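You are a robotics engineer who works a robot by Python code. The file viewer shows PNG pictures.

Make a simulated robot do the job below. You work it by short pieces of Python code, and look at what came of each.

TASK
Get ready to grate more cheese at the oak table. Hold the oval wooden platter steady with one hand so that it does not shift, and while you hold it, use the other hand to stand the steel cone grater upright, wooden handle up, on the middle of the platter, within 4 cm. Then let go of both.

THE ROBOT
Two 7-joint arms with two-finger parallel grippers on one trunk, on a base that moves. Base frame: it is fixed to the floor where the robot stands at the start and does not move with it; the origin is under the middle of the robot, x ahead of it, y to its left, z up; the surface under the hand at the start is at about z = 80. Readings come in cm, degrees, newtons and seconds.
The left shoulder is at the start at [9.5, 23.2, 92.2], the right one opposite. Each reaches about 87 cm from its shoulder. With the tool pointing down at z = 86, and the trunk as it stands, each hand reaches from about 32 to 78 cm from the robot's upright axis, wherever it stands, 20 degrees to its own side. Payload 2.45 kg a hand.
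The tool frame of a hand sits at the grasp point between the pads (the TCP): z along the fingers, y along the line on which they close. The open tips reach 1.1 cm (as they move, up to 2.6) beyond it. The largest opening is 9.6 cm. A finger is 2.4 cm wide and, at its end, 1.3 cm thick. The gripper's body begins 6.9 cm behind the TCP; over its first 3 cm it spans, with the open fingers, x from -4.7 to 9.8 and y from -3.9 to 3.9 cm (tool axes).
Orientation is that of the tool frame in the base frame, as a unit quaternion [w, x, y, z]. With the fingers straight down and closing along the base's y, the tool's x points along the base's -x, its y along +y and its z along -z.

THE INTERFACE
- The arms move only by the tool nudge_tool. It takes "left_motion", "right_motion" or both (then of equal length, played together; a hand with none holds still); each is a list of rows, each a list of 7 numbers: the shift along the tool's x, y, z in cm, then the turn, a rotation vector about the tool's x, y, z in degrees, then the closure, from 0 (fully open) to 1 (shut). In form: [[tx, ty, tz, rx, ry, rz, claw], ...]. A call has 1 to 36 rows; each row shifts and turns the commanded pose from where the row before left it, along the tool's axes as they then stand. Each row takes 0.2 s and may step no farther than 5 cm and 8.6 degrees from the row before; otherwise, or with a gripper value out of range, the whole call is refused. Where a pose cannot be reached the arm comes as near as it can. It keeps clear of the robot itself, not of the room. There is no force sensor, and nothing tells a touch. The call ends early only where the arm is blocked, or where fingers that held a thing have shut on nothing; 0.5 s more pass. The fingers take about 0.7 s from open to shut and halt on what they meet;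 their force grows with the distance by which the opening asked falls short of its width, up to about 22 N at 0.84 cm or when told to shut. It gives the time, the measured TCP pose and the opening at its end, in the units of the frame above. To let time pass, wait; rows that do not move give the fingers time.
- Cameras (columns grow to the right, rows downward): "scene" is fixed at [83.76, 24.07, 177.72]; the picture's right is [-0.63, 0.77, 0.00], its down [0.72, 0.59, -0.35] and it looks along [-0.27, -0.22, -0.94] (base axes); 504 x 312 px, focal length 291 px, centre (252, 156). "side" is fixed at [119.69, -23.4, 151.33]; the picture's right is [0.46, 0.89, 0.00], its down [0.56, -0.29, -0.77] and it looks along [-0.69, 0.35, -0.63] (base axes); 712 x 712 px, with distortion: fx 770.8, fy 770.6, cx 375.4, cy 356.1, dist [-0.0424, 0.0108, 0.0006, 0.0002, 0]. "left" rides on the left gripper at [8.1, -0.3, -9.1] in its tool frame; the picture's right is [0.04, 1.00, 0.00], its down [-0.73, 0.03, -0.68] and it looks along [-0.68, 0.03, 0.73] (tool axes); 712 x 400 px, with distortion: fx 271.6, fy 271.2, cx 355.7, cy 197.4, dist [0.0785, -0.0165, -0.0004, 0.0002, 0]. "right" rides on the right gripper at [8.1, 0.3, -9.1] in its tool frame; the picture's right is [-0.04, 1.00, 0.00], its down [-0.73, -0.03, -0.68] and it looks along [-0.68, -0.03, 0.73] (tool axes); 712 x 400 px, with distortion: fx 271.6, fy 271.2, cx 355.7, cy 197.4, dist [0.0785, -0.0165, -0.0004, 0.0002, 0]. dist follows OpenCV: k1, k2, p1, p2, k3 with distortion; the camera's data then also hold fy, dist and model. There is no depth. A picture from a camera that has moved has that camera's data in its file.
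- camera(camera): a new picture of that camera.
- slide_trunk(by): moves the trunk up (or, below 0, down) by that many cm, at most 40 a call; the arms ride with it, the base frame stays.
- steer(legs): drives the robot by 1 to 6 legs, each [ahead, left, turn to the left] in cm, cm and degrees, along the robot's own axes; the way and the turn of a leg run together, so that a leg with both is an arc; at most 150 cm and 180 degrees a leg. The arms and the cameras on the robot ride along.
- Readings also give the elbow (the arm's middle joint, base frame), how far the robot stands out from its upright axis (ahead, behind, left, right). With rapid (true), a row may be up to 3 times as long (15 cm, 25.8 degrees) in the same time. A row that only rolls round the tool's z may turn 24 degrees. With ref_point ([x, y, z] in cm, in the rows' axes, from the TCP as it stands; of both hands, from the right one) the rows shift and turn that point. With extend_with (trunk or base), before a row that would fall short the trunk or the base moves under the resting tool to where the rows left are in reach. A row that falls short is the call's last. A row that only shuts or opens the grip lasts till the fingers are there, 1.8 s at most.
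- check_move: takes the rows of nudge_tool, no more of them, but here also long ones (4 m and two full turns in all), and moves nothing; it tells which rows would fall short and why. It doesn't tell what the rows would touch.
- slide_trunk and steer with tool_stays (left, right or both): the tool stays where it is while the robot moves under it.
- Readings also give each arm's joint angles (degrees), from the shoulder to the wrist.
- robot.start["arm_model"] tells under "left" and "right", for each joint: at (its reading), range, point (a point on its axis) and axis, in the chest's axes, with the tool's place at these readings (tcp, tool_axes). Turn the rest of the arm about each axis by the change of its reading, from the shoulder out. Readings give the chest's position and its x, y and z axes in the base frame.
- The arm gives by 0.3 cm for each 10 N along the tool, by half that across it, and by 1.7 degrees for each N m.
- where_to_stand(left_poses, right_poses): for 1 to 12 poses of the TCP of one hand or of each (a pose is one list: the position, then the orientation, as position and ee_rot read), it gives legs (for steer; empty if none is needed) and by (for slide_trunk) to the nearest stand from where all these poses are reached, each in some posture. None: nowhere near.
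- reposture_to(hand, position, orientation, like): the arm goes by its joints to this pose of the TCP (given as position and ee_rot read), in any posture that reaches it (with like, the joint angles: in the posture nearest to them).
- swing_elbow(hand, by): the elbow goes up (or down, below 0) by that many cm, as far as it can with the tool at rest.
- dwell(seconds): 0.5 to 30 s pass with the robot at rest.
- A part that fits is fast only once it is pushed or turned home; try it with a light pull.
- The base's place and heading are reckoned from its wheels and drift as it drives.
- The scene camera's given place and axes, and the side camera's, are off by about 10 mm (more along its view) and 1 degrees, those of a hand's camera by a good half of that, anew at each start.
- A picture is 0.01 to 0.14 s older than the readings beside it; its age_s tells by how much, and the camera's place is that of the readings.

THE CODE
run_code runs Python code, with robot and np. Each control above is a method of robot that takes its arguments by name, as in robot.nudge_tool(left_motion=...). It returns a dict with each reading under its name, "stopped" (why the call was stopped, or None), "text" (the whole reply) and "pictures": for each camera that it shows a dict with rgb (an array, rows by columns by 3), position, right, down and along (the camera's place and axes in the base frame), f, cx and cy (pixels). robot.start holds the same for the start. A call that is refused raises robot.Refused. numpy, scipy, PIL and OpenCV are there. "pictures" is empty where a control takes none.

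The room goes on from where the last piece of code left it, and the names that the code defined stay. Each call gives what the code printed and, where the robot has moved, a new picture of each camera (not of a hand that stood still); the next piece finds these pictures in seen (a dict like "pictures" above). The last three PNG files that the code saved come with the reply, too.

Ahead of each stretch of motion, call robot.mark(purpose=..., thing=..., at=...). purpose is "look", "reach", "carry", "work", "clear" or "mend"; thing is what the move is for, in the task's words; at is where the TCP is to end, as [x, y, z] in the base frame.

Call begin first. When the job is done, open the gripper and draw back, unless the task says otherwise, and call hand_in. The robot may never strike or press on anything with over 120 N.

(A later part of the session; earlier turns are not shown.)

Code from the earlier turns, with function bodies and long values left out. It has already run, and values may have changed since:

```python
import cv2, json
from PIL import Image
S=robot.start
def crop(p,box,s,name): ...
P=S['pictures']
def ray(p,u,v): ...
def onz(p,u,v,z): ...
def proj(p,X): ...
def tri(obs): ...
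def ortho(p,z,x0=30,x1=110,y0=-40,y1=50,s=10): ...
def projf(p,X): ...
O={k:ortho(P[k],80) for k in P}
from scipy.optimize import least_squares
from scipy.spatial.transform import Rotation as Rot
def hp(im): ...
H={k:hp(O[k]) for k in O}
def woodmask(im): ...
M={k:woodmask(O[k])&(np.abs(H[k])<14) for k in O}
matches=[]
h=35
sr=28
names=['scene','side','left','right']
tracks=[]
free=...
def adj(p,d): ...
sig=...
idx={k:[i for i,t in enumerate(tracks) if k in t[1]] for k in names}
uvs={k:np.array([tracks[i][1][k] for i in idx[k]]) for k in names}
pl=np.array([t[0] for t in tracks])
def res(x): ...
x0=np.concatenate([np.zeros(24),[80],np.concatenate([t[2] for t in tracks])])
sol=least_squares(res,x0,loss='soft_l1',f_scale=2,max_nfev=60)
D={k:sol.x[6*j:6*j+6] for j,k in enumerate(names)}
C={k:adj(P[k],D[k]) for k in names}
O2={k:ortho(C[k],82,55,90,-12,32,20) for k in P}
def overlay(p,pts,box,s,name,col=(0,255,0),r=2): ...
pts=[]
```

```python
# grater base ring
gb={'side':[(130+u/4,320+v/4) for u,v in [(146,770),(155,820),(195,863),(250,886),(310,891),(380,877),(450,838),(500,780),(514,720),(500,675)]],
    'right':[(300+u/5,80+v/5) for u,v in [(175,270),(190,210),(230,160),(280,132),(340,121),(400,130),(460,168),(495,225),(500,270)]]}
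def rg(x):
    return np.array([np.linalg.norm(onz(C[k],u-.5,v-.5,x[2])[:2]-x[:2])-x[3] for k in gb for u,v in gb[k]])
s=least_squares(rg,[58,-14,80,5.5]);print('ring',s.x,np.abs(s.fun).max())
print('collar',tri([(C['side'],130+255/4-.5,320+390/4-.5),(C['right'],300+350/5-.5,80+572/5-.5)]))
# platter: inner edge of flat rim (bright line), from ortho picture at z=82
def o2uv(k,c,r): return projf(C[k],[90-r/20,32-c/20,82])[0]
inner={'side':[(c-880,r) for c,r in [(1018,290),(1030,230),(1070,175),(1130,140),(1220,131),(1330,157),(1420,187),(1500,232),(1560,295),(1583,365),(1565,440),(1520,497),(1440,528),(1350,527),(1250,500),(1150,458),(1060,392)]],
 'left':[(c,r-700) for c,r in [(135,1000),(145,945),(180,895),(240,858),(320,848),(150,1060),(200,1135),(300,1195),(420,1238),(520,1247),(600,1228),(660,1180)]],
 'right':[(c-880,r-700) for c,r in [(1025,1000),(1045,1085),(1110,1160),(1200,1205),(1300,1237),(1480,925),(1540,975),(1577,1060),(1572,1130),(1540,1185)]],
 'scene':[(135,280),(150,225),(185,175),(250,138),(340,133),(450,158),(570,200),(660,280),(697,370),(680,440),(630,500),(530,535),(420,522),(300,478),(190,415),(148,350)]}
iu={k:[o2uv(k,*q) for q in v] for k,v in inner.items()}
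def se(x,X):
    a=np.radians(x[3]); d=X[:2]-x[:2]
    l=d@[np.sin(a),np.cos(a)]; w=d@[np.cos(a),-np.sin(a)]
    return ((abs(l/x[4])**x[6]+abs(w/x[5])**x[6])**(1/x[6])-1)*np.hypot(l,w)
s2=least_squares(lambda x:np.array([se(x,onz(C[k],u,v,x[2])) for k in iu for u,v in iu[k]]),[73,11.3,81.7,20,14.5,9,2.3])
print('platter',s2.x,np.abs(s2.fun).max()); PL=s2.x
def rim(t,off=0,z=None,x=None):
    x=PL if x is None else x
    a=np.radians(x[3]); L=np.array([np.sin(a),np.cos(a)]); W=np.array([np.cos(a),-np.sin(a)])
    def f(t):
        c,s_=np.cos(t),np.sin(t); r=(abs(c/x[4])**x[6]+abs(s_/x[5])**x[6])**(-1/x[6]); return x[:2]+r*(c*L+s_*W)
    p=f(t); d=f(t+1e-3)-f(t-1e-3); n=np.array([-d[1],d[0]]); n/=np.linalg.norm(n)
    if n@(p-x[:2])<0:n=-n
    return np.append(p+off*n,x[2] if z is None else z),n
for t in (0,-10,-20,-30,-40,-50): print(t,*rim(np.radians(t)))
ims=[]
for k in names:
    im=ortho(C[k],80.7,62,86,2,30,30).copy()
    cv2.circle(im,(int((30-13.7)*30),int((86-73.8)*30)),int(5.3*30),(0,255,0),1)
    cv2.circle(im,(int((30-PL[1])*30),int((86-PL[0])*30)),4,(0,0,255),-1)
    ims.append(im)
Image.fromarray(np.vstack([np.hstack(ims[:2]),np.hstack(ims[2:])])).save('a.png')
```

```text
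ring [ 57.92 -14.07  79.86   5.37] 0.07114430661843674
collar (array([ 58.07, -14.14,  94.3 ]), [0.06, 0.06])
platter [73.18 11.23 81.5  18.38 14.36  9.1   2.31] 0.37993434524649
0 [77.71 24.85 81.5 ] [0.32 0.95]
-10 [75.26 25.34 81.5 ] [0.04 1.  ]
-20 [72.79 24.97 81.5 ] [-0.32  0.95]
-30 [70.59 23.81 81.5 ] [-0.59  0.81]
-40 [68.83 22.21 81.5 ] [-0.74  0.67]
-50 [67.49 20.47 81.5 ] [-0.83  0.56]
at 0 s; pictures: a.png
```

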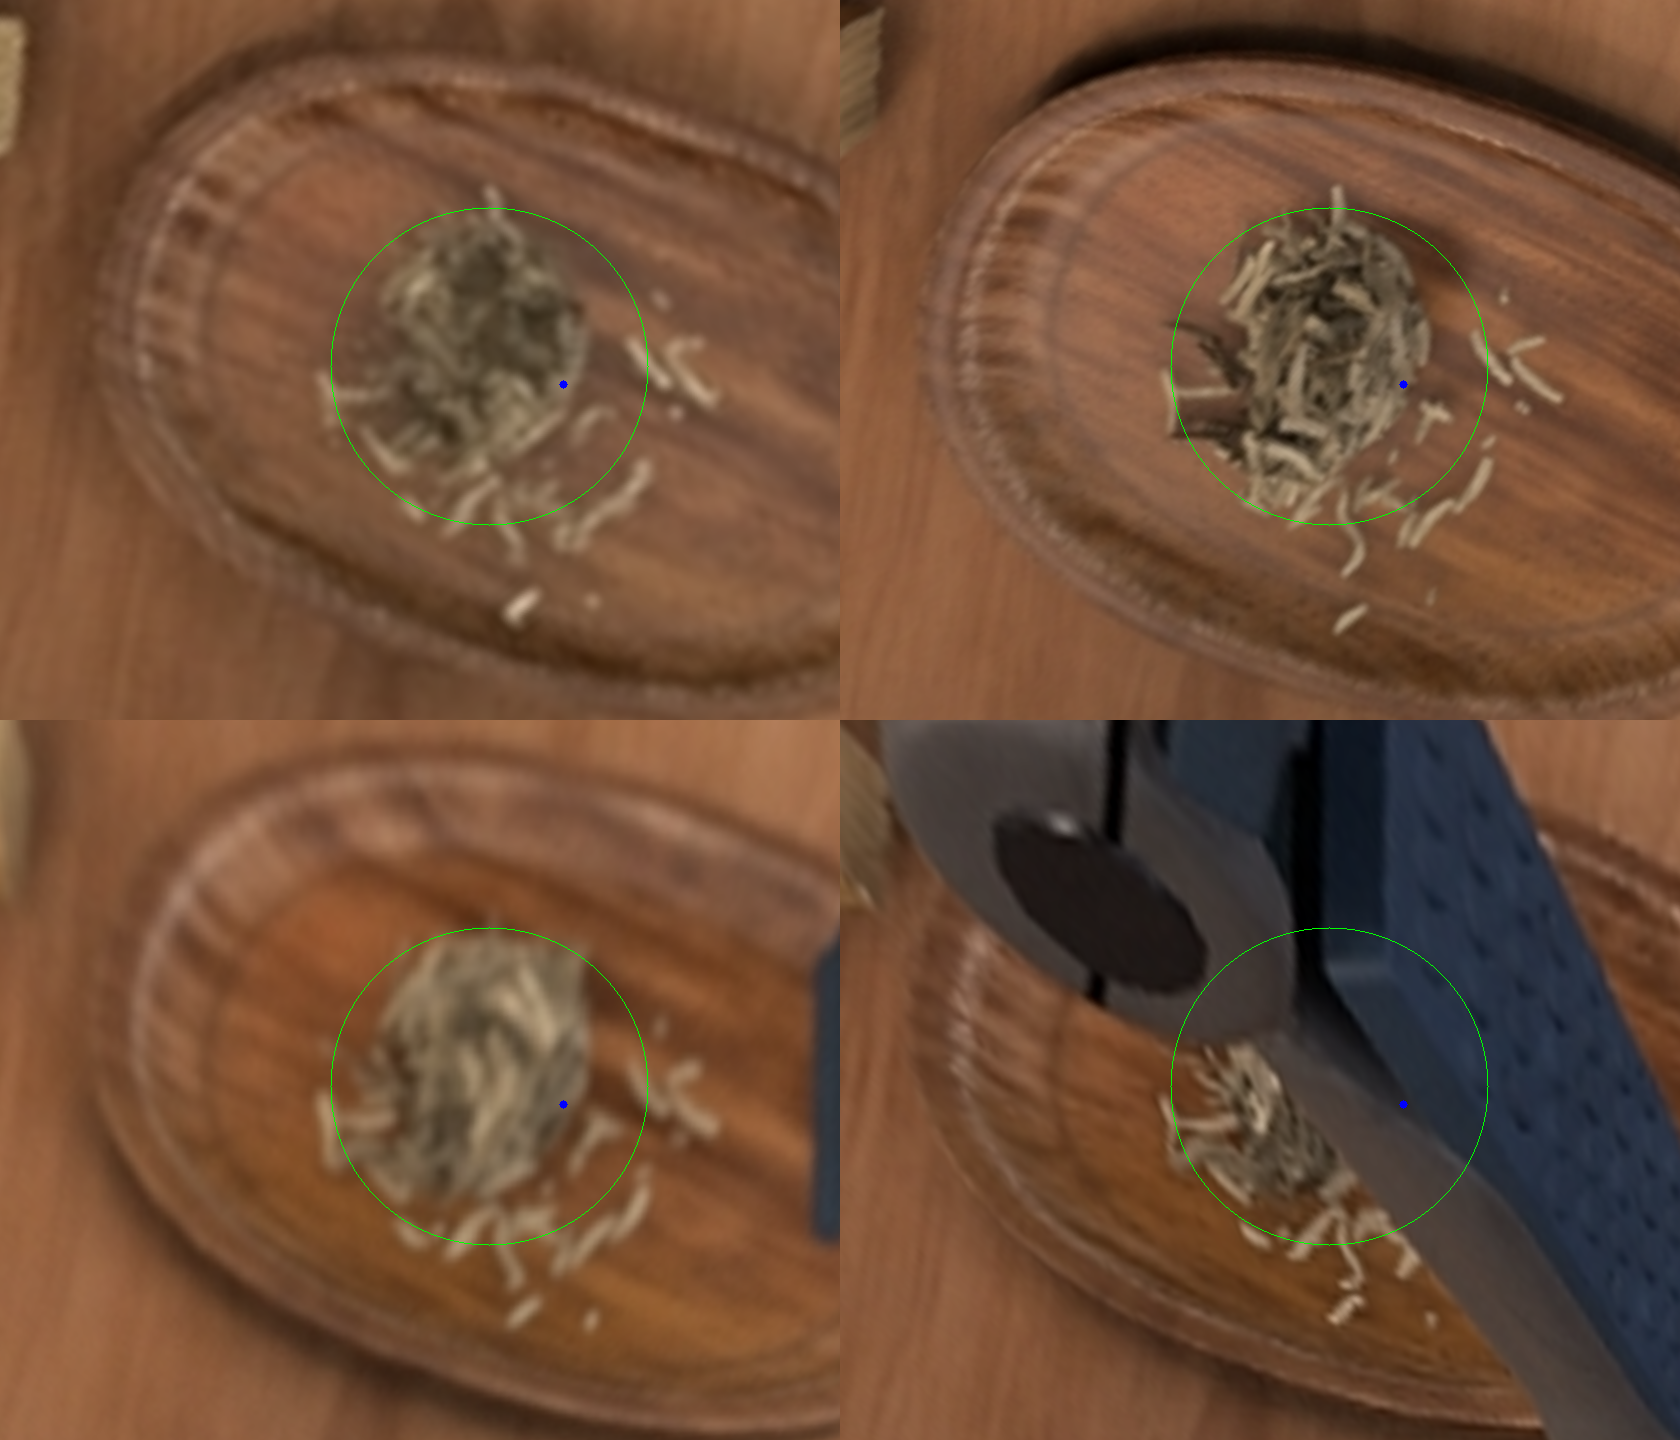

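```python
from scipy.spatial.transform import Slerp
from scipy.interpolate import CubicSpline
def q2R(q): return Rot.from_quat([q[1],q[2],q[3],q[0]])
def R2q(R): q=R.as_quat(); return [q[3],q[0],q[1],q[2]]
DOWN=Rot.from_matrix(np.diag([-1.,1,-1]))
def ori(yaw,fwd=0,lean=0):
    # fwd: fingers swing forward from straight down; lean: wrist leans to the hand's +y
    return Rot.from_euler('z',yaw,degrees=True)*Rot.from_euler('x',-lean,degrees=True)*Rot.from_euler('y',-fwd,degrees=True)*DOWN
def pose(r,h): return np.array(r[h+'_position'],float),q2R(r[h+'_ee_rot'])
def rows(start,traj):
    p,R=start;out=[]
    for p2,R2,c in traj:
        out.append([*map(float,R.inv().apply(np.array(p2)-p)),*map(float,np.degrees((R.inv()*R2).as_rotvec())),float(c)]);p,R=np.array(p2),R2
    return out
def ease(n,k=0.75):
    t=np.arange(1,n+1)/n; return k*(3*t*t-2*t**3)+(1-k)*t
def bez(pts,s):
    pts=[np.array(q,float) for q in pts]
    while len(pts)>1: pts=[a+(b-a)*s for a,b in zip(pts,pts[1:])]
    return pts[0]
def path(start,pts,R1,c0,c1,n):
    sl=Slerp([0,1],Rot.concatenate([start[1],R1]))
    return [(bez([start[0]]+pts,s),sl(min(s,1)),c0+(c1-c0)*s) for s in ease(n)]
pr,nr=rim(np.radians(-28),0.25,80.6)
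yawL=np.degrees(np.arctan2(-nr[0],nr[1])); RL=ori(yawL,0,8)
gL=pr-RL.apply([0,0,2.5]); print(gL,yawL,RL.as_matrix())
L0=pose(S,'left');R0=pose(S,'right')
preL=gL-RL.apply([0,0,6])
tL=path(L0,[preL+[-4,0,9],preL],RL,0,0.5,14)
print(robot.check_move(left_motion=rows(L0,tL+[(gL,RL,.5)]))['text'])
for fwd,y0,y1 in [(55,12,35),(45,12,35),(60,12,35)]:
    RR=ori(y0,fwd);gR=np.array([57.9,-14.1,100.0]);preR=gR-RR.apply([0,0,8])
    tR=path(R0,[preR],RR,0,0.3,14)
    RP=ori(y1,fwd)
    print(fwd,preR,robot.check_move(right_motion=rows(R0,tR+[(gR,RR,.3),(gR+[0,0,6],RR,.3),(np.array([73.9,13.3,106]),RP,.3),(np.array([73.9,13.3,100.8]),RP,.3)]))['text'])
```

```text
[70.67 24.59 83.08] 32.993502036621294 [[-0.84 -0.54  0.08]
 [-0.54  0.83 -0.12]
 [ 0.   -0.14 -0.99]]
every row is in reach
55 [ 51.49 -15.46 104.59] every row is in reach
45 [ 52.37 -15.28 105.66] every row is in reach
60 [ 51.12 -15.54 104.  ] every row is in reach
at 0 s; pictures: scene, side
```

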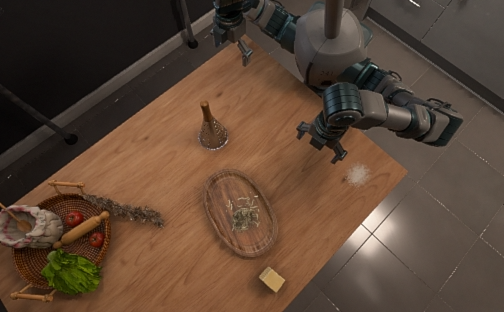

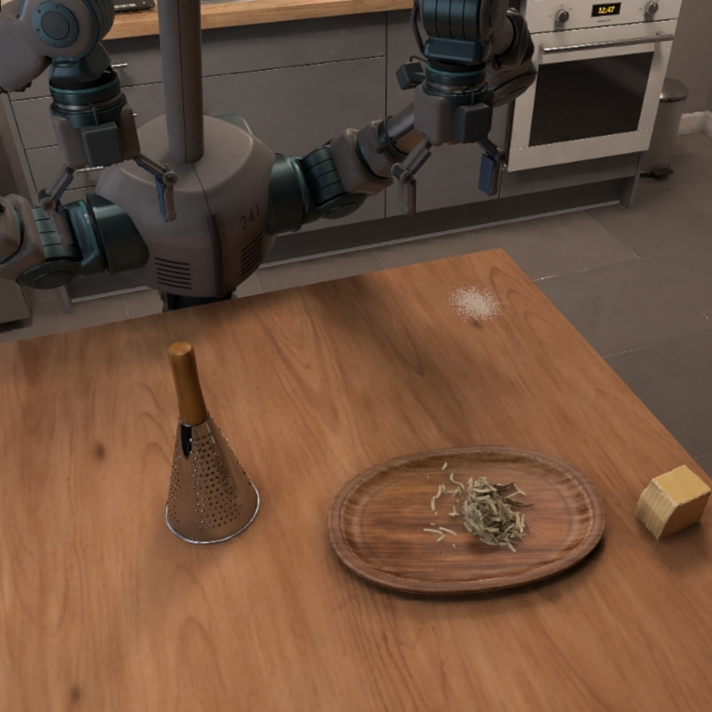

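```python
RR=ori(14,60);gR=np.array([57.9,-14.1,100.0]);preR=gR-RR.apply([0,0,7])
n=14
tR=path(R0,[preR-RR.apply([0,0,3]),preR],RR,0,0.3,n)
tL=path(L0,[preL+[-2,1,8],preL],RL,0,0.5,n)
robot.mark(purpose='reach',thing='oval wooden platter (left hand), steel cone grater (right hand)',at=list(map(float,preL)))
r=robot.nudge_tool(left_motion=rows(L0,tL),right_motion=rows(R0,tR))
print(r['text']); print(preL,R2q(RL),preR,R2q(RR))
cmdL=(preL,RL);cmdR=(preR,RR)
```

```text
clock: 4.0
left_position: [70.1, 25.32, 89.14]
left_ee_rot: [0.021, -0.286, 0.956, -0.067]
left_width: 4.76
left_joint angles: [136.9, 29.8, -108.6, 55.7, -64.7, 90.8, -122.8]
left_elbow: [37.81, 37.4, 104.59]
right_position: [52.1, -15.45, 103.67]
right_ee_rot: [0.497, -0.108, 0.859, 0.063]
right_width: 6.79
right_joint angles: [147.6, 55.2, -83.2, 130.7, -105.0, 77.3, -112.8]
right_elbow: [26.81, -49.64, 105.29]
left joints allow a turn about the tool's z of: [50.0, -300.0]
right joints allow a turn about the tool's z of: [290.0, -60.0]
trunk travel left (down, up): [-9.6, 47.1]
robot x, y, heading: [-0.02, -0.17, -0.4]
stands out: [74.3, 27.6, 45.3, 56.4]
chest position: [8.21, 0.1, 92.69]
chest axes: [[0.9284, 0.0, -0.3715], [0.0, 1.0, 0.0001], [0.3715, -0.0001, 0.9284]]
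[70.22 25.29 89.02] [np.float64(0.019808116224680268), np.float64(-0.2832692593033132), np.float64(0.9565001626265087), np.float64(-0.06688500699592101)] [ 52.02 -15.57 103.5 ] [np.float64(0.496273075820661), np.float64(-0.10554194733138728), np.float64(0.8595701817498667), np.float64(0.06093467170257374)]
at 4 s; pictures: scene, right, left, side
```

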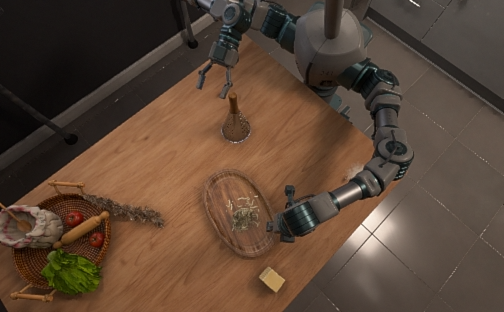

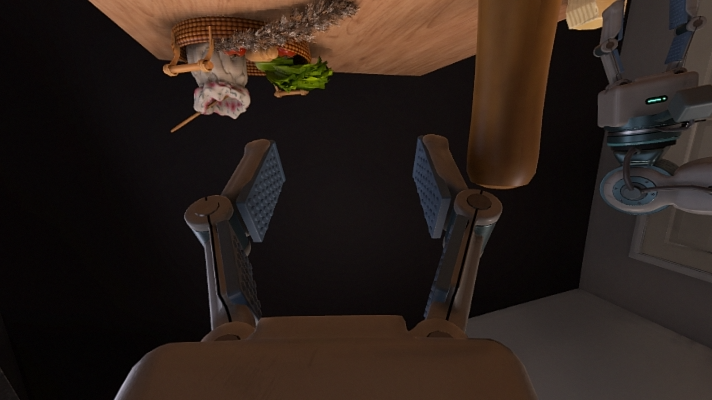

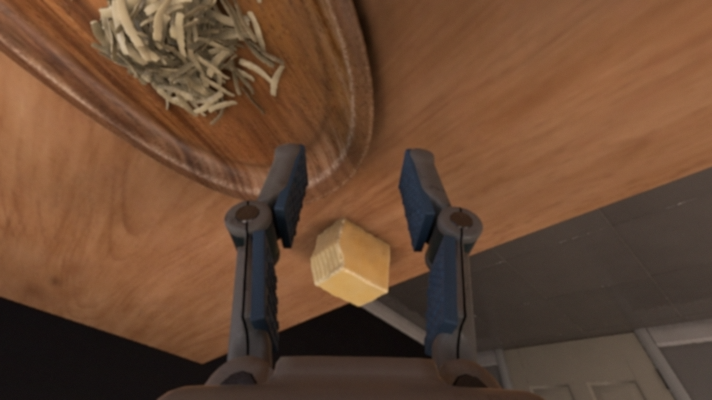

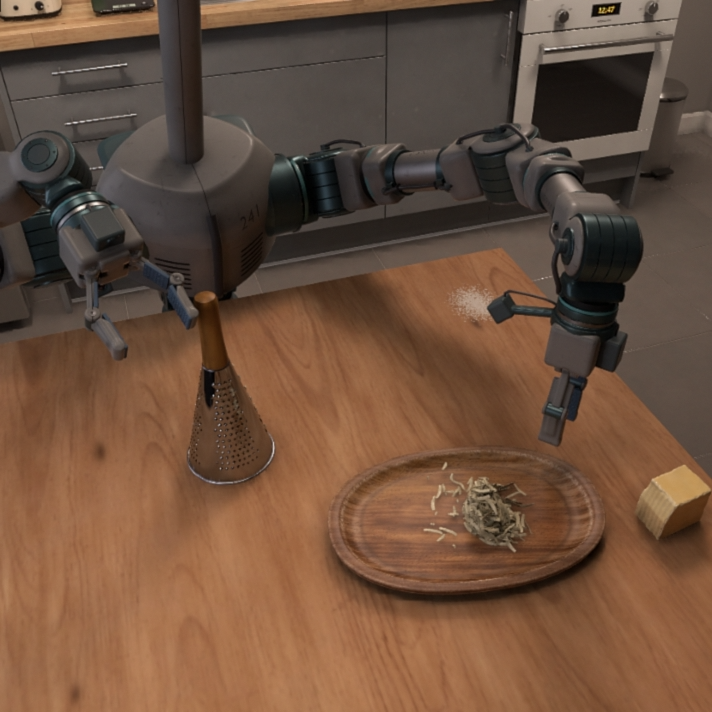

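```python
def cal(d): return {k:adj(v,D[k]) for k,v in d.items()}
C1=cal(seen)
crop(C1['side'],(150,260,310,500),4,'a.png')
crop(C1['scene'],(180,40,280,160),7,'b.png')
pts=[rim(t)[0] for t in np.radians(np.arange(0,360,4))]+[rim(t,1.3)[0] for t in np.radians(np.arange(0,360,4))]+[pr]
overlay(C1['left'],pts,(0,0,500,320),3,'c.png');
q=robot.camera(camera='side')['pictures']['side']
print(np.abs(cv2.GaussianBlur(q['rgb'].astype(float)-seen['side']['rgb'],(0,0),1.5))[280:490,180:280].max())
```

```text
1.3681246904264583
at 4 s; pictures: a.png, b.png, c.png
```

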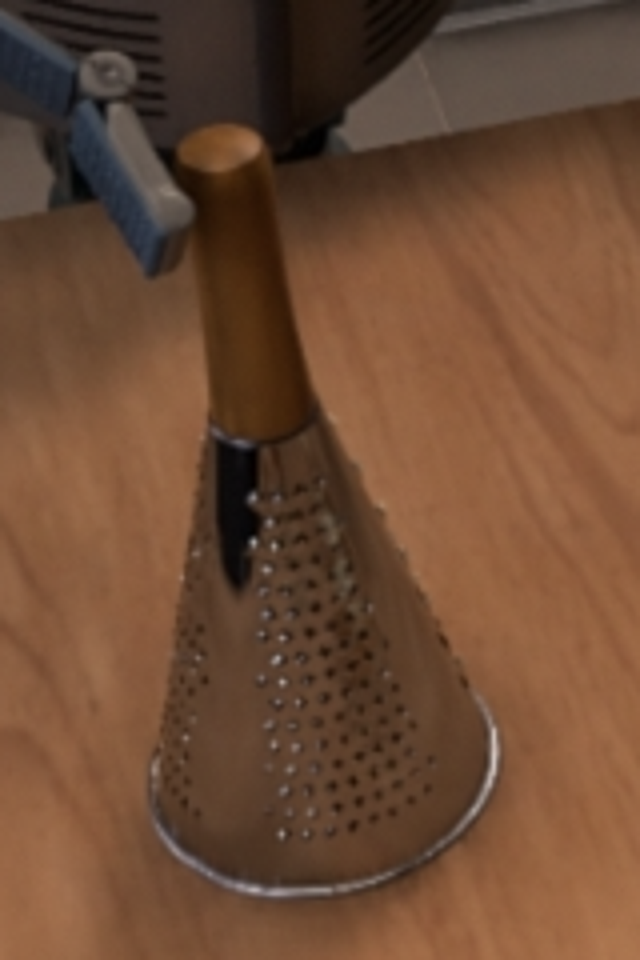

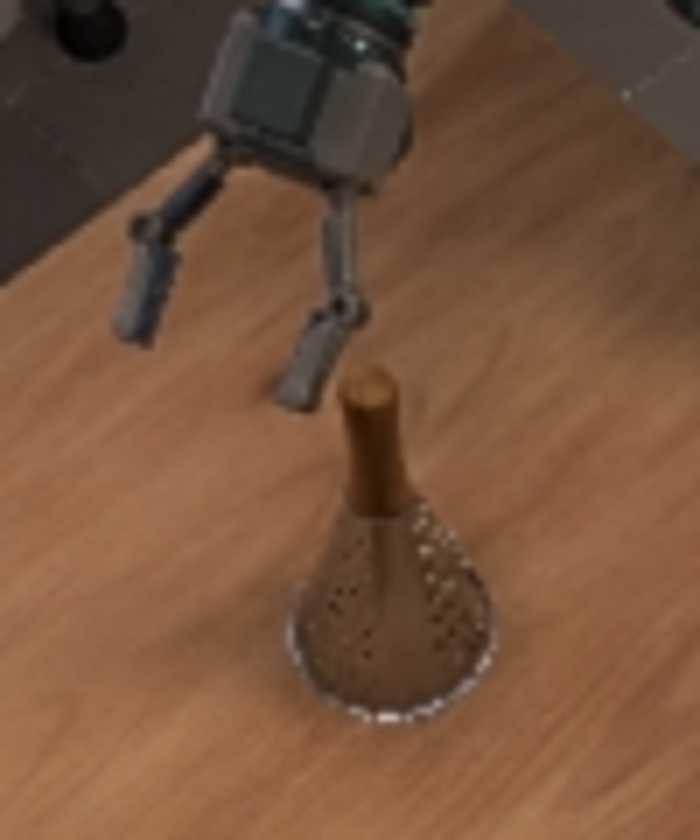

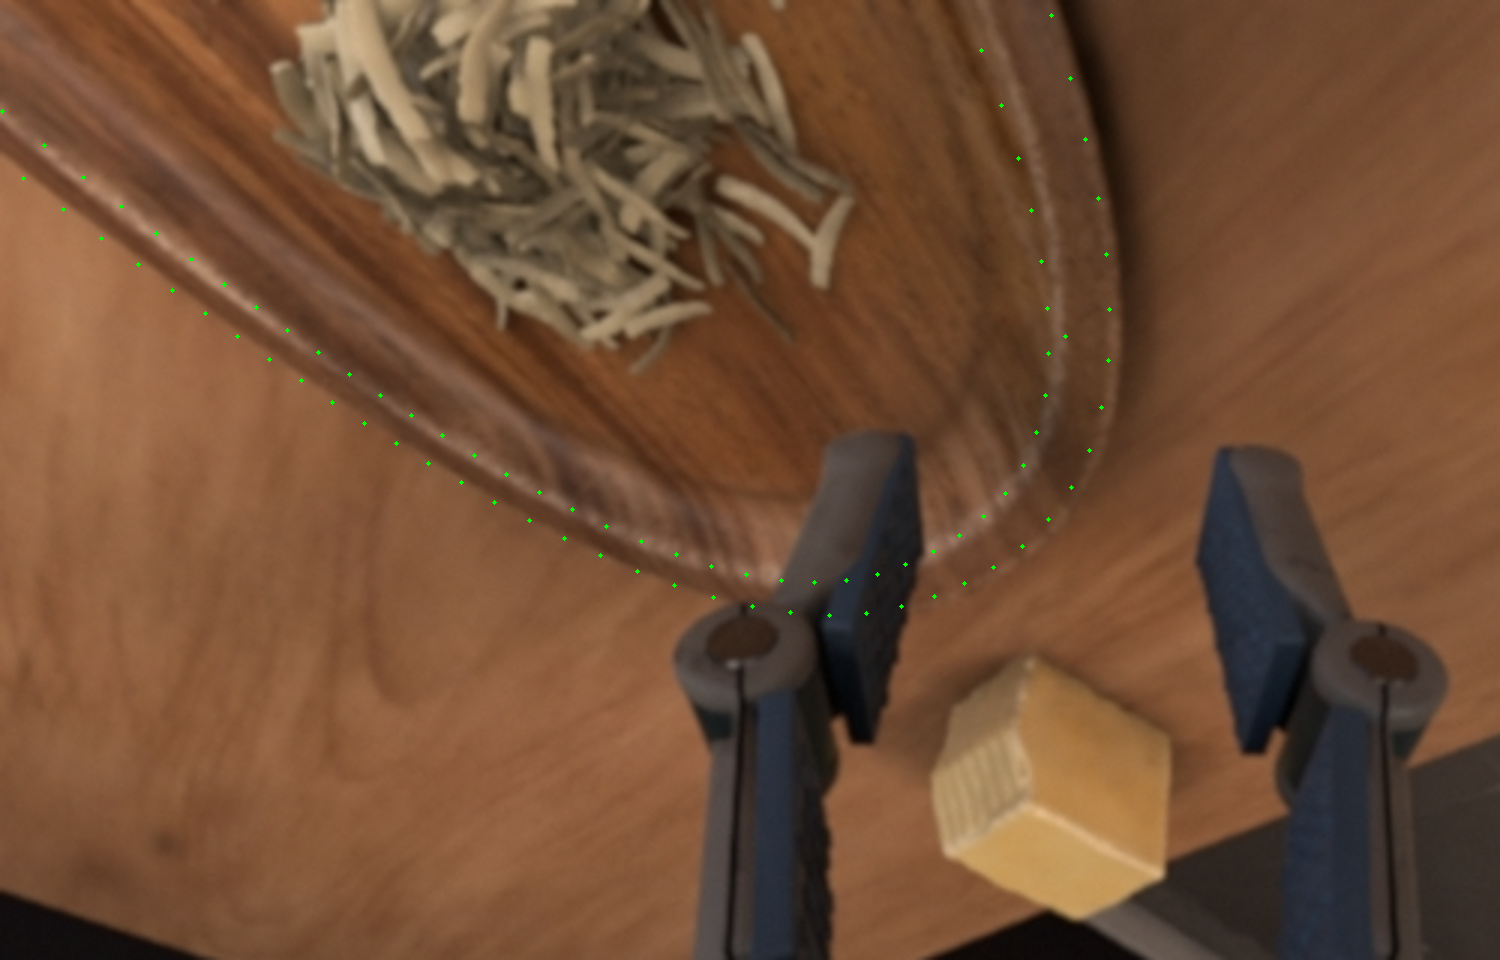

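```python
ring=[(150+u/4-.5,260+v/4-.5) for u,v in [(154,790),(165,835),(205,872),(260,890),(320,889),(390,869),(455,825),(490,775),(493,735)]]
s=least_squares(lambda x:np.array([np.linalg.norm(onz(C1['side'],u,v,79.86)[:2]-x[:2])-x[2] for u,v in ring]),[50,-8,5.4]);print(s.x)
print(tri([(C1['side'],150+221/4-.5,260+147/4-.5),(C1['scene'],180+370/7-.5,40+387/7-.5)]))
def tips(r,h,ext):
    p,R=pose(r,h);w=r[h+'_width']/2
    return [p+R.apply([sx,sy,ext]) for sx in(-1.1,1.1) for sy in(-w,w)]
a=overlay(C1['left'],tips(r,'left',2.3),(260,120,460,260),4,None)
b=overlay(C1['right'],tips(r,'right',2.0),(250,110,450,250),4,None)
c=overlay(C['left'],tips(S,'left',1.1),(160,140,560,300),2,None)
d=overlay(C['right'],tips(S,'right',1.1),(160,130,560,290),2,None)
Image.fromarray(np.vstack([np.hstack([a,b]),np.hstack([c,d])])).save('a.png')
overlay(C1['side'],tips(r,'left',2.3),(510,360,620,480),8,'b.png')
overlay(C1['right'],[[s.x[0]+1.25*np.cos(t),s.x[1]+1.25*np.sin(t),z] for z in (98,100,103.3) for t in np.arange(0,6.28,.3)],(400,0,620,240),4,'c.png');
```

```text
[50.35 -9.36  5.36]
(array([ 50.34,  -9.29, 103.39]), [0.01, 0.01])
at 4 s; pictures: a.png, b.png, c.png
```

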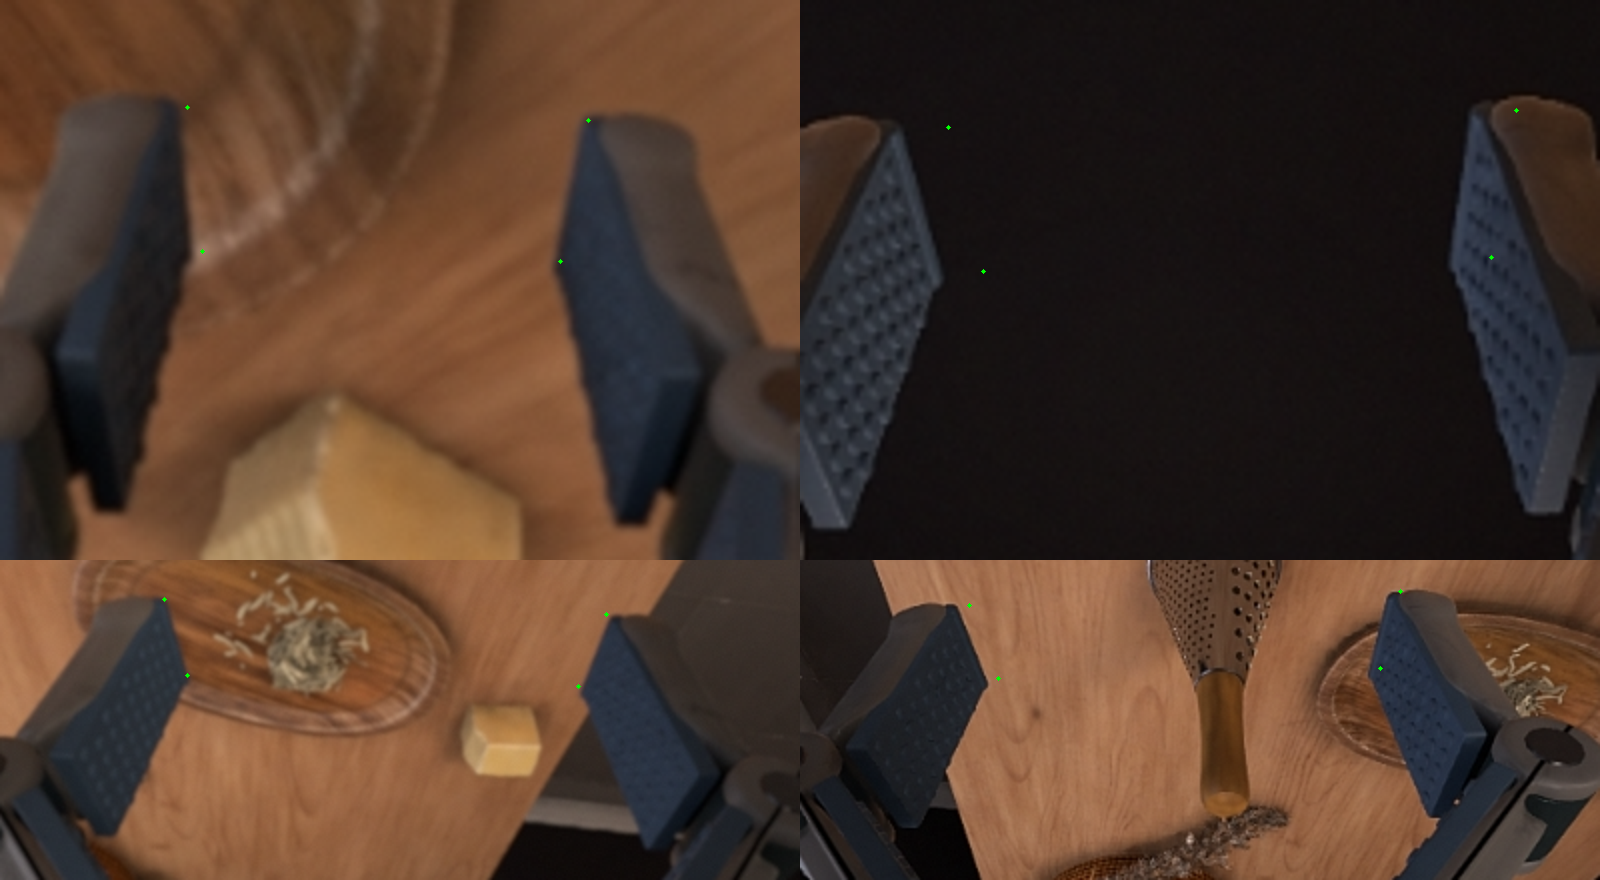

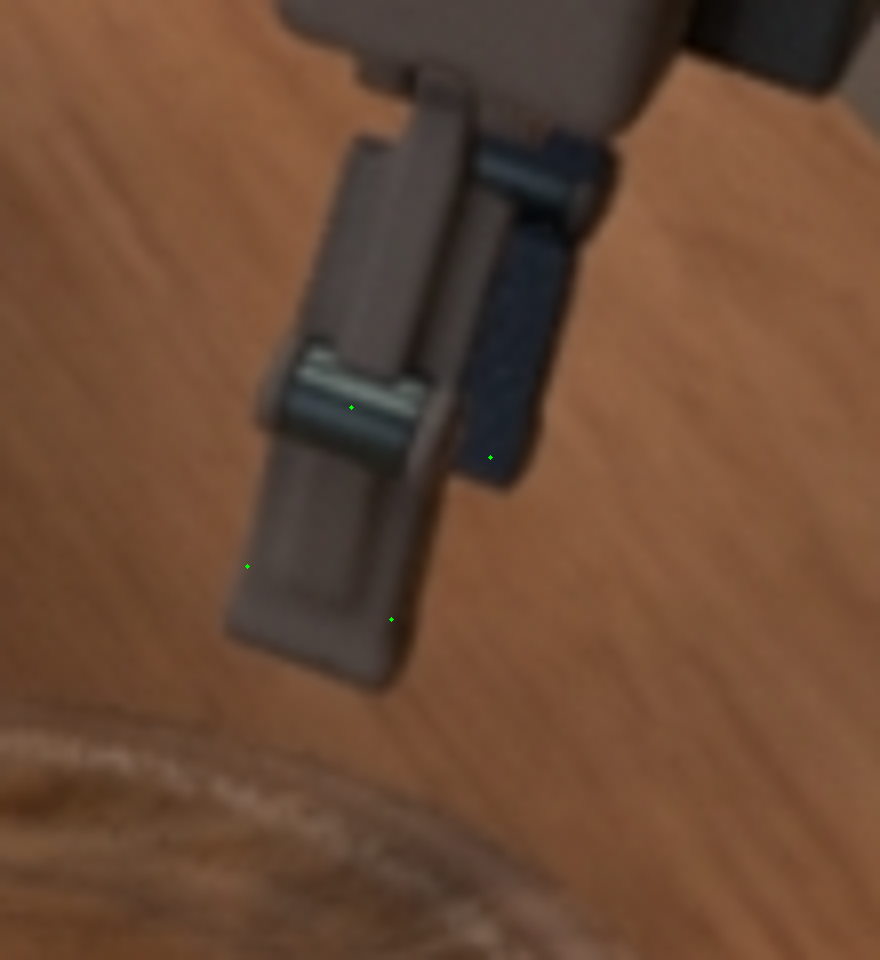

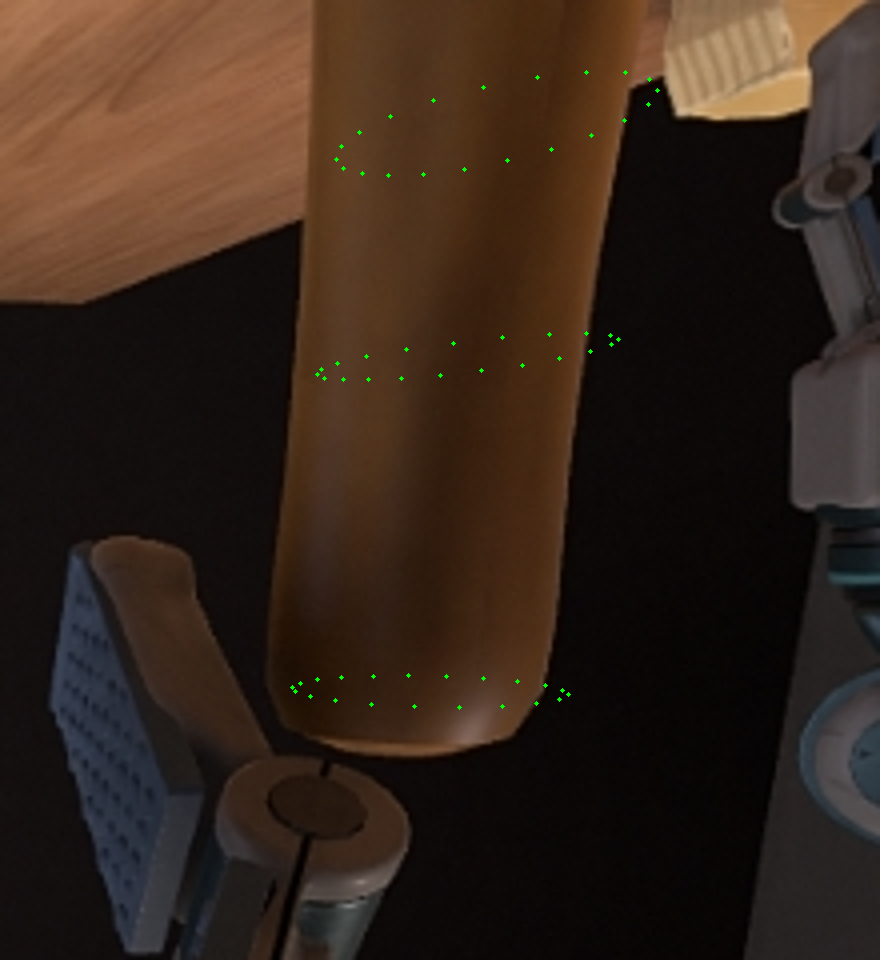

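```python
P1=dict(seen); r1=r
V={k:(k,P[k]) for k in names}; V['left1']=('left',P1['left'])
Oa=ortho(C['side'],79.55,60,110,0,45);Ob=ortho(C1['left'],79.55,60,110,0,45)
Oc=ortho(C['side'],80.6,62,86,4,30,30);Od=ortho(C1['left'],80.6,62,86,4,30,30)
Image.fromarray(np.hstack([Oa,Ob])).resize((1800,1000)).save('a.png')
Image.fromarray(np.hstack([Oc,Od])).save('b.png')
a=overlay(C['side'],tips(S,'left',1.1),(460,140,520,210),10,None)
b=overlay(C['side'],tips(S,'right',1.1),(135,165,195,235),10,None)
c=overlay(C1['side'],tips(r,'right',2.0),(155,270,215,340),10,None)
Image.fromarray(np.hstack([a,b,c])).save('c.png')
```

```text
at 4 s; pictures: a.png, b.png, c.png
```

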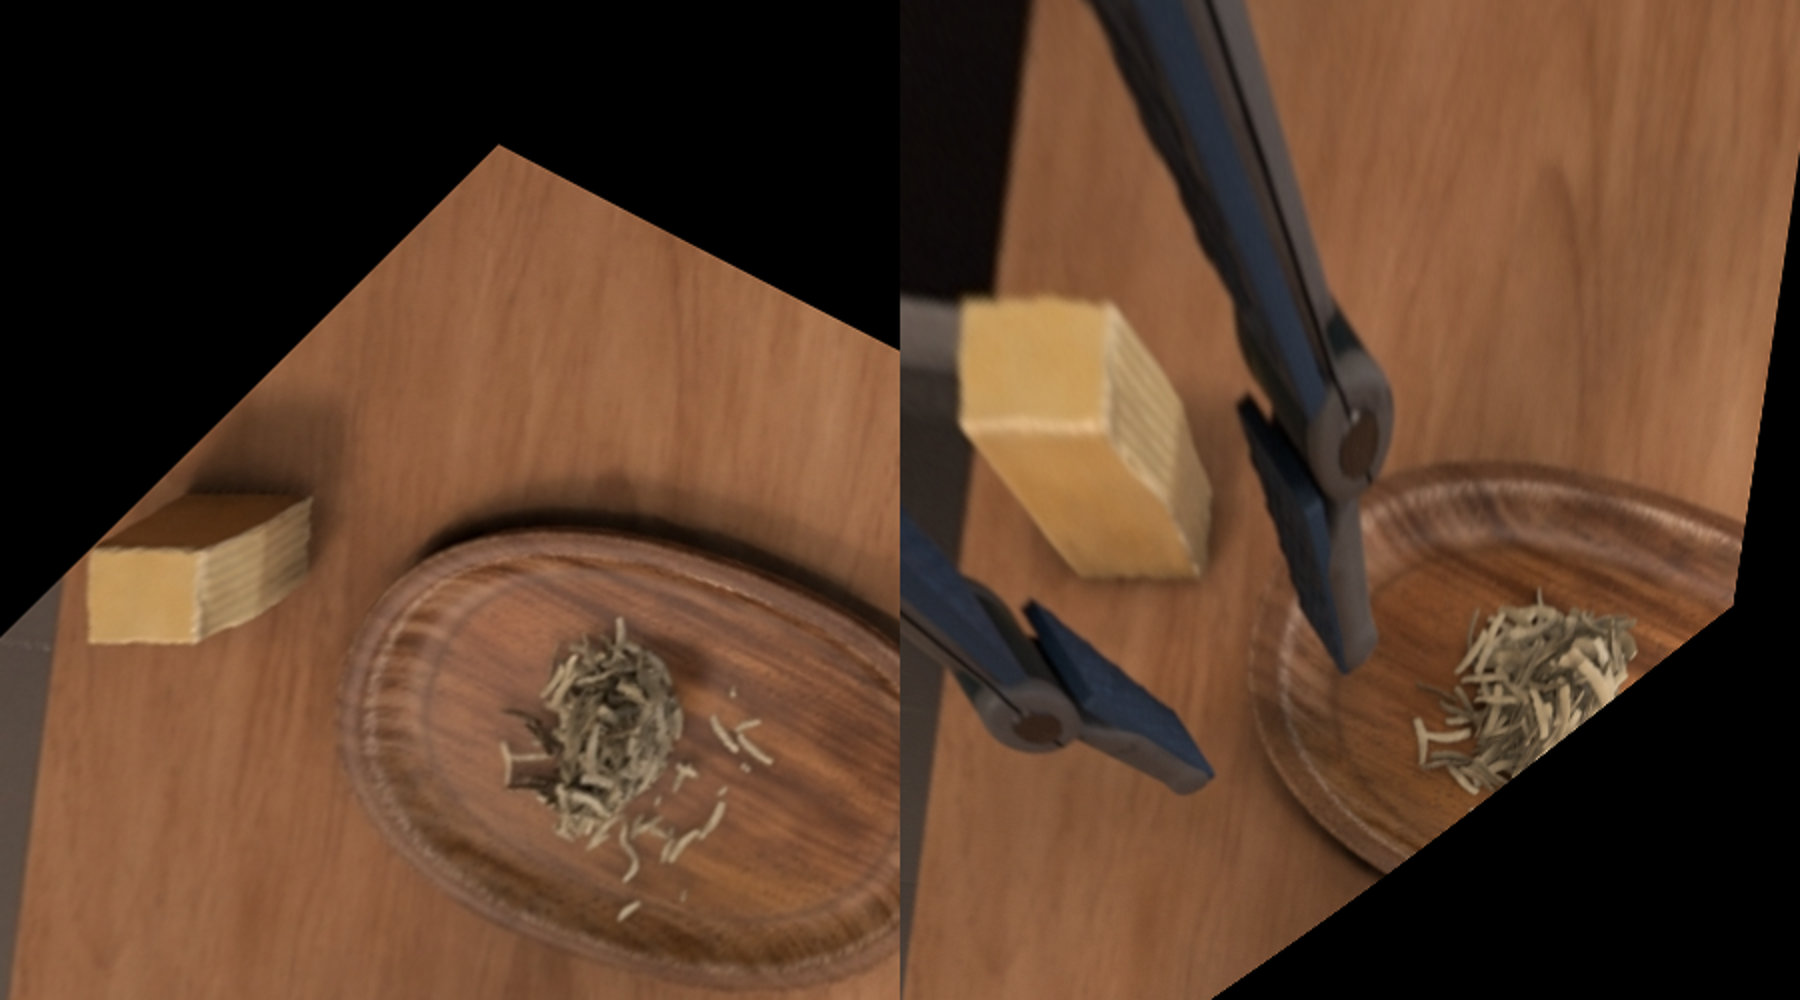

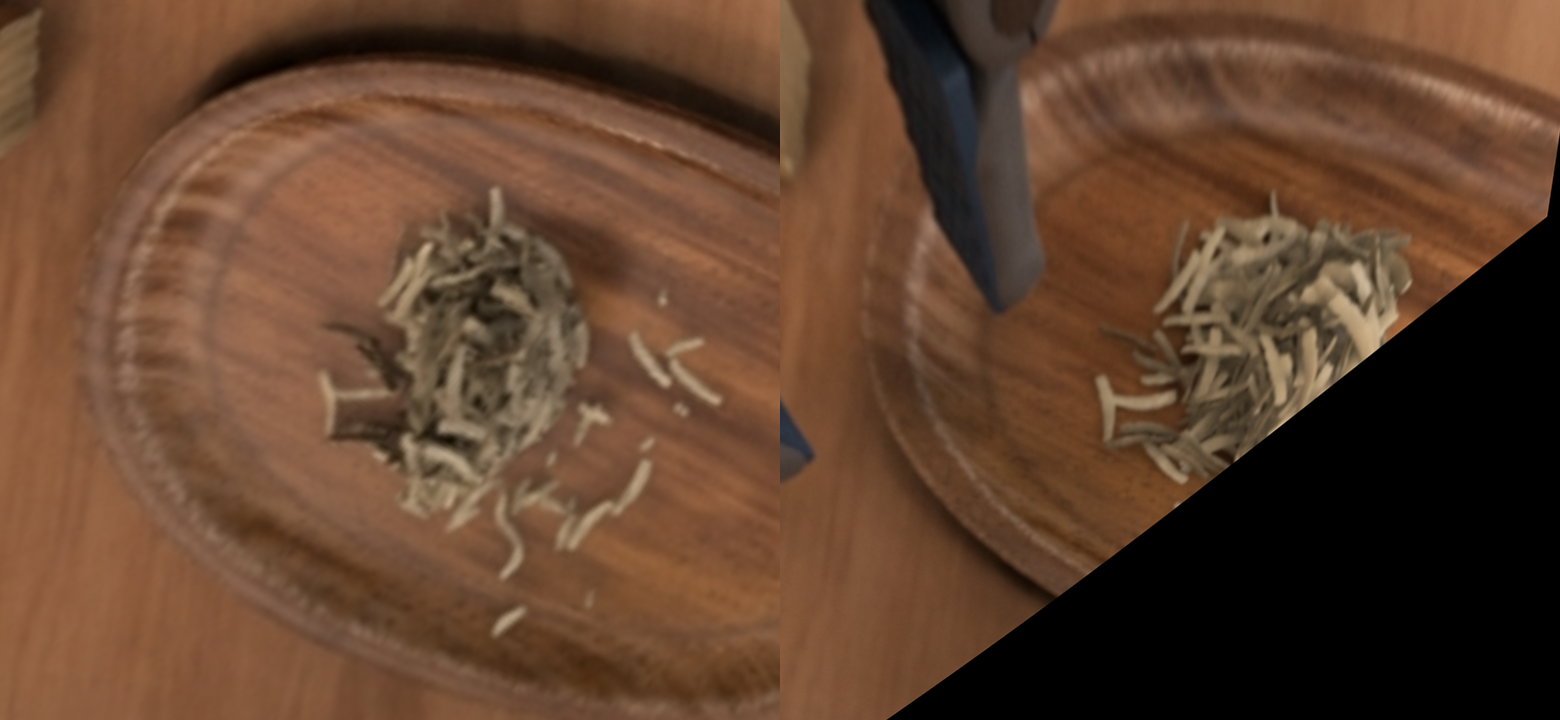

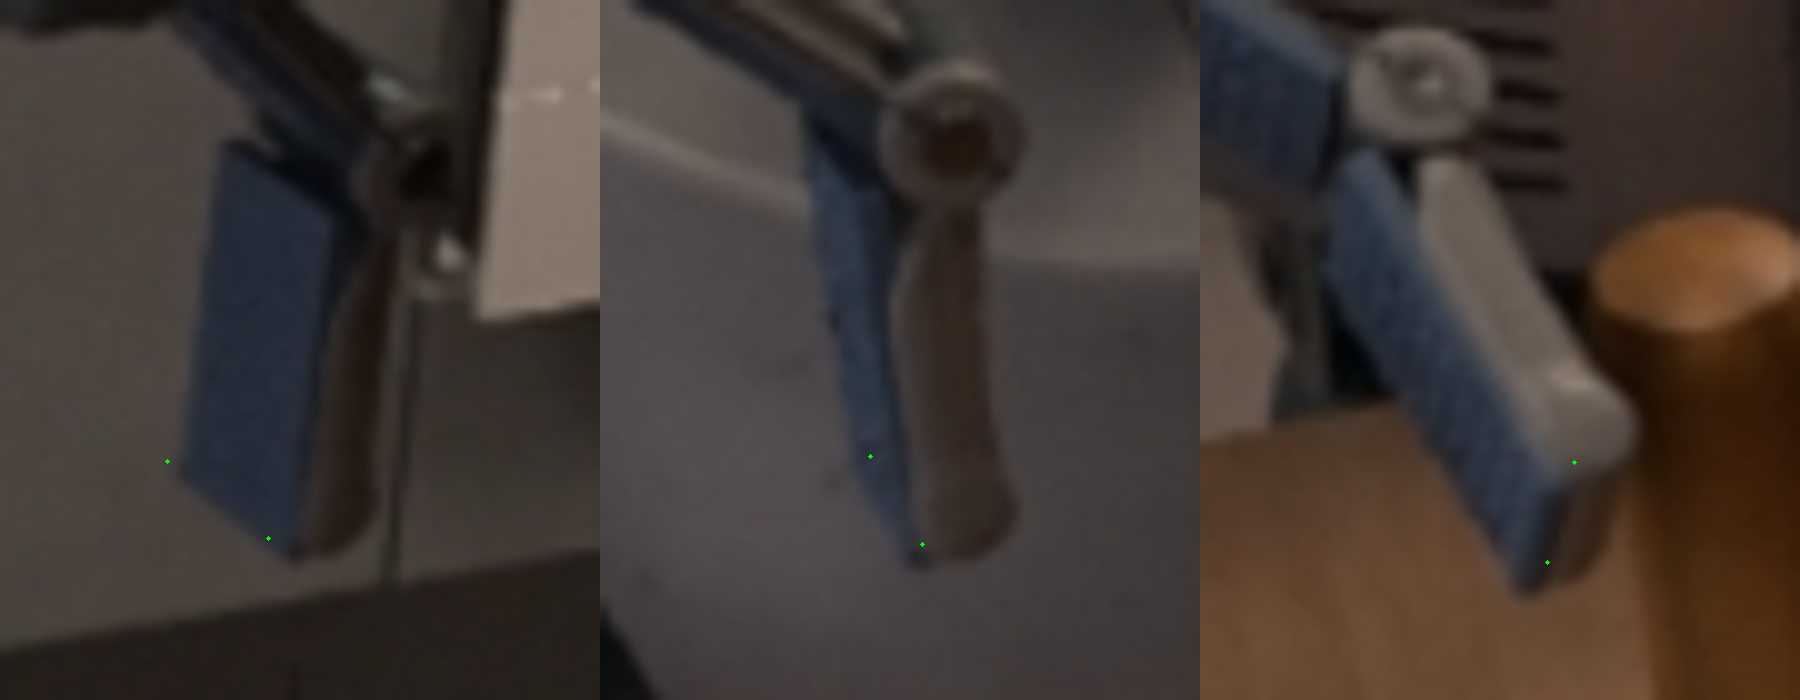

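```python
def o3(p,c,r_): return projf(p,[86-r_/30,30-c/30,80.6])[0]
tr2=[(a,dict(b),c) for a,b,c in tracks]
tr2[-2][1]['left1']=np.array([1165/3-.5,872/3-.5]); tr2[-1][1]['left1']=np.array([1028/3-.5,808/3-.5])
for (a,b) in [((323,372),(1101,376)),((324,325),(1099,328)),((495,188),(1273,191)),((331,433),(1108,441)),((380,303),(1157,311))]:
    ob={'side':o3(C['side'],*a),'left1':o3(C1['left'],b[0]-780,b[1])}
    tr2.append((False,ob,np.array([86-a[1]/30,30-a[0]/30,80.6])))
# fingertip pad corners: (cam, picture, readings, hand, ext index, sx, sy, u, v)
F=[]
def addF(cam,pic,rd,h,e,box,s,offs,lst):
    for sx,sy,u,v in lst: F.append((cam,pic,rd,h,e,sx,sy,box[0]+(u-offs[0])/s-.5,box[1]+(v-offs[1])/s-.5))
addF('side',P['side'],S,'left',0,(460,140),10,(0,0),[(1,1,180,476),(-1,1,288,560)])
addF('side',P['side'],S,'right',0,(135,165),10,(600,0),[(1,1,856,475),(-1,1,910,567)])
addF('side',P1['side'],r1,'right',1,(155,270),10,(1200,0),[(1,1,1518,595),(-1,1,1546,485)])
addF('side',P1['side'],r1,'left',2,(510,360),8,(0,0),[(-1,1,510,492)])
addF('left',P1['left'],r1,'left',2,(260,120),4,(0,0),[(1,-1,180,101),(-1,-1,191,255),(1,1,584,117),(-1,1,556,264)])
addF('right',P1['right'],r1,'right',1,(250,110),4,(800,0),[(1,-1,901,124),(-1,-1,943,280),(1,1,1472,106),(-1,1,1449,265)])
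addF('left',P['left'],S,'left',0,(160,140),2,(0,560),[(1,-1,165,599),(-1,-1,188,678),(1,1,611,616),(-1,1,581,690)])
addF('right',P['right'],S,'right',0,(160,130),2,(800,560),[(1,-1,957,604),(-1,-1,988,685),(1,1,1386,594),(-1,1,1369,673)])
vn=list(V)
idx={k:[i for i,t in enumerate(tr2) if k in t[1]] for k in vn}
uvs={k:np.array([tr2[i][1][k] for i in idx[k]]) for k in vn}
pl=np.array([t[0] for t in tr2])
def res2(x,show=False):
    X=x[30:].reshape(-1,3);out=[];Dd={k:x[6*j:6*j+6] for j,k in enumerate(names)}
    for k in names: out.append(Dd[k]/np.array(sig[k]))
    for k in vn: out.append(((projf(adj(V[k][1],Dd[V[k][0]]),X[idx[k]])-uvs[k])/(1.0 if k=='left1' else .6)).ravel())
    out+=[(X[pl,2]-x[24])/0.02,[(x[24]-80)/1.0],(x[25:30]-[1.1,2.05,2.35,1.15,0])/[.05,.2,.2,.08,.08]]
    for cam,pic,rd,h,e,sx,sy,u,v in F:
        p,R=pose(rd,h); Xf=p+R.apply([sx*x[28],sy*(rd[h+'_width']/2+x[29]),x[25+e]])
        out.append((projf(adj(pic,Dd[cam]),Xf)[0]-[u,v])/0.9)
        if show: print(cam,h,out[-1])
    return np.concatenate(out)
x0=np.concatenate([sol.x[:25],[1.1,2.05,2.35,1.15,0],sol.x[25:],np.concatenate([t[2] for t in tr2[len(tracks):]])])
sol2=least_squares(res2,x0,loss='soft_l1',f_scale=2,max_nfev=12)
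res2(sol2.x,True)
D={k:sol2.x[6*j:6*j+6] for j,k in enumerate(names)};print(D,sol2.x[24:30]);print(sol2.x[30:].reshape(-1,3)[-11:])
C=cal(P);C1=cal(P1)
iu1=[(u/3-.5,v/3-.5) for u,v in [(985,20),(1017,105),(1046,205),(1058,300),(1053,390),(1030,465),(985,520),(765,578),(640,543),(230,290),(130,215)]]
s2=least_squares(lambda x:np.array([se(x,onz(C[k],u,v,x[2])) for k in iu for u,v in iu[k]]+[2*se(x,onz(C1['left'],u,v,x[2])) for u,v in iu1]),PL)
PL=s2.x;print('platter',PL,s2.fun[-11:]/2)
print([onz(C1['left'],u/3-.5,v/3-.5,PL[2]) for u,v in [(1058,300),(1053,390),(1121,300),(1116,400)]])
s=least_squares(lambda x:np.array([np.linalg.norm(onz(C1['side'],u,v,sol2.x[24]+.25)[:2]-x[:2])-x[2] for u,v in ring]),[50,-8,5.4]);print(s.x)
print(tri([(C1['side'],150+221/4-.5,260+147/4-.5),(C1['scene'],180+370/7-.5,40+387/7-.5),(C1['right'],400+400/4-.5,742/4-.5)]))
```

```text
side left [-0.54 -0.27]
side left [-0.4  -0.35]
side right [-0.84 -0.39]
side right [-0.64  0.08]
side right [1.04 0.34]
side right [1.1  0.68]
side left [-0.22  0.17]
left left [1.31 0.42]
left left [ 2.58 -0.07]
left left [ 1.6  -0.38]
left left [1.22 0.3 ]
right right [3.12 0.78]
right right [ 2.97 -0.35]
right right [3.98 1.14]
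right right [4.02 0.27]
left left [-1.44  0.16]
left left [-0.84  0.66]
left left [-2.02 -1.06]
left left [-1.73  0.3 ]
right right [-3.83  0.44]
right right [-3.18 -1.22]
right right [-1.24 -1.22]
right right [-2.6  -0.25]
{'scene': array([ 0.56, -0.07, -0.71, -0.29,  0.63,  0.25]), 'side': array([-0.43, -0.06,  1.76,  0.04, -0.2 , -0.33]), 'left': array([-0.04, -0.34, -0.02,  0.12,  0.09,  0.09]), 'right': array([ 0.47,  0.36, -0.17, -0.07, -0.09, -0.26])} [79.99  1.08  2.    2.38  1.18  0.05]
[[ 65.57  12.79  81.77]
 [ 65.72  10.42  81.09]
 [ 75.55   8.12  80.91]
 [ 57.6  -13.76 103.63]
 [ 80.5   35.64  85.23]
 [ 80.6   30.77  85.26]
 [ 73.18  19.3   80.98]
 [ 74.73  19.33  80.96]
 [ 79.25  13.66  80.95]
 [ 71.1   19.07  80.9 ]
 [ 75.39  17.46  80.88]]
platter [72.78 11.36 81.9  18.11 14.2   9.03  2.34] [ 0.03  0.06  0.09  0.03 -0.03 -0.   -0.   -0.04  0.06 -0.   -0.01]
[array([69.67, 23.5 , 81.9 ]), array([71.37, 24.56, 81.9 ]), array([68.87, 24.5 , 81.9 ]), array([70.67, 25.77, 81.9 ])]
[50.14 -9.05  5.31]
(array([ 50.35,  -8.99, 103.78]), [0.06, 0.09, 0.08])
at 4 s; pictures: none, as the robot has not moved
```

```python
pr,nr=rim(np.radians(-28),0.13,80.75)
print(np.degrees(np.arctan2(-nr[0],nr[1])))
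gL=pr-RL.apply([0,0,2.58]);print(gL)
tL=path(cmdL,[gL],RL,0.5,0.58,6)+[(gL,RL,c) for c in (0.63,0.68,0.73,0.78,0.83,0.88)]
robot.mark(purpose='reach',thing='oval wooden platter',at=list(map(float,gL)))
r=robot.nudge_tool(left_motion=rows(cmdL,tL));cmdL=(gL,RL)
print(r['text'])
```

```text
32.95162059746185
[70.29 24.53 83.3 ]
clock: 7.7
left_position: [70.21, 24.64, 83.67]
left_ee_rot: [0.021, -0.284, 0.956, -0.071]
left_width: 1.76
left_joint angles: [133.4, 31.7, -110.9, 61.7, -65.4, 83.7, -120.3]
left_elbow: [38.41, 39.0, 102.63]
right_position: [52.06, -15.46, 103.68]
right_ee_rot: [0.497, -0.108, 0.859, 0.063]
right_width: 6.79
right_joint angles: [147.5, 55.3, -83.3, 130.7, -105.1, 77.2, -112.8]
right_elbow: [26.81, -49.64, 105.29]
left joints allow a turn about the tool's z of: [50.0, -300.0]
trunk travel left (down, up): [-9.6, 47.1]
robot x, y, heading: [-0.02, -0.17, -0.4]
stands out: [74.3, 27.6, 46.5, 56.5]
chest position: [8.14, 0.11, 92.74]
chest axes: [[0.929, 0.0001, -0.37], [-0.0001, 1.0, 0.0], [0.37, 0.0, 0.929]]
at 8 s; pictures: scene, left, side
```

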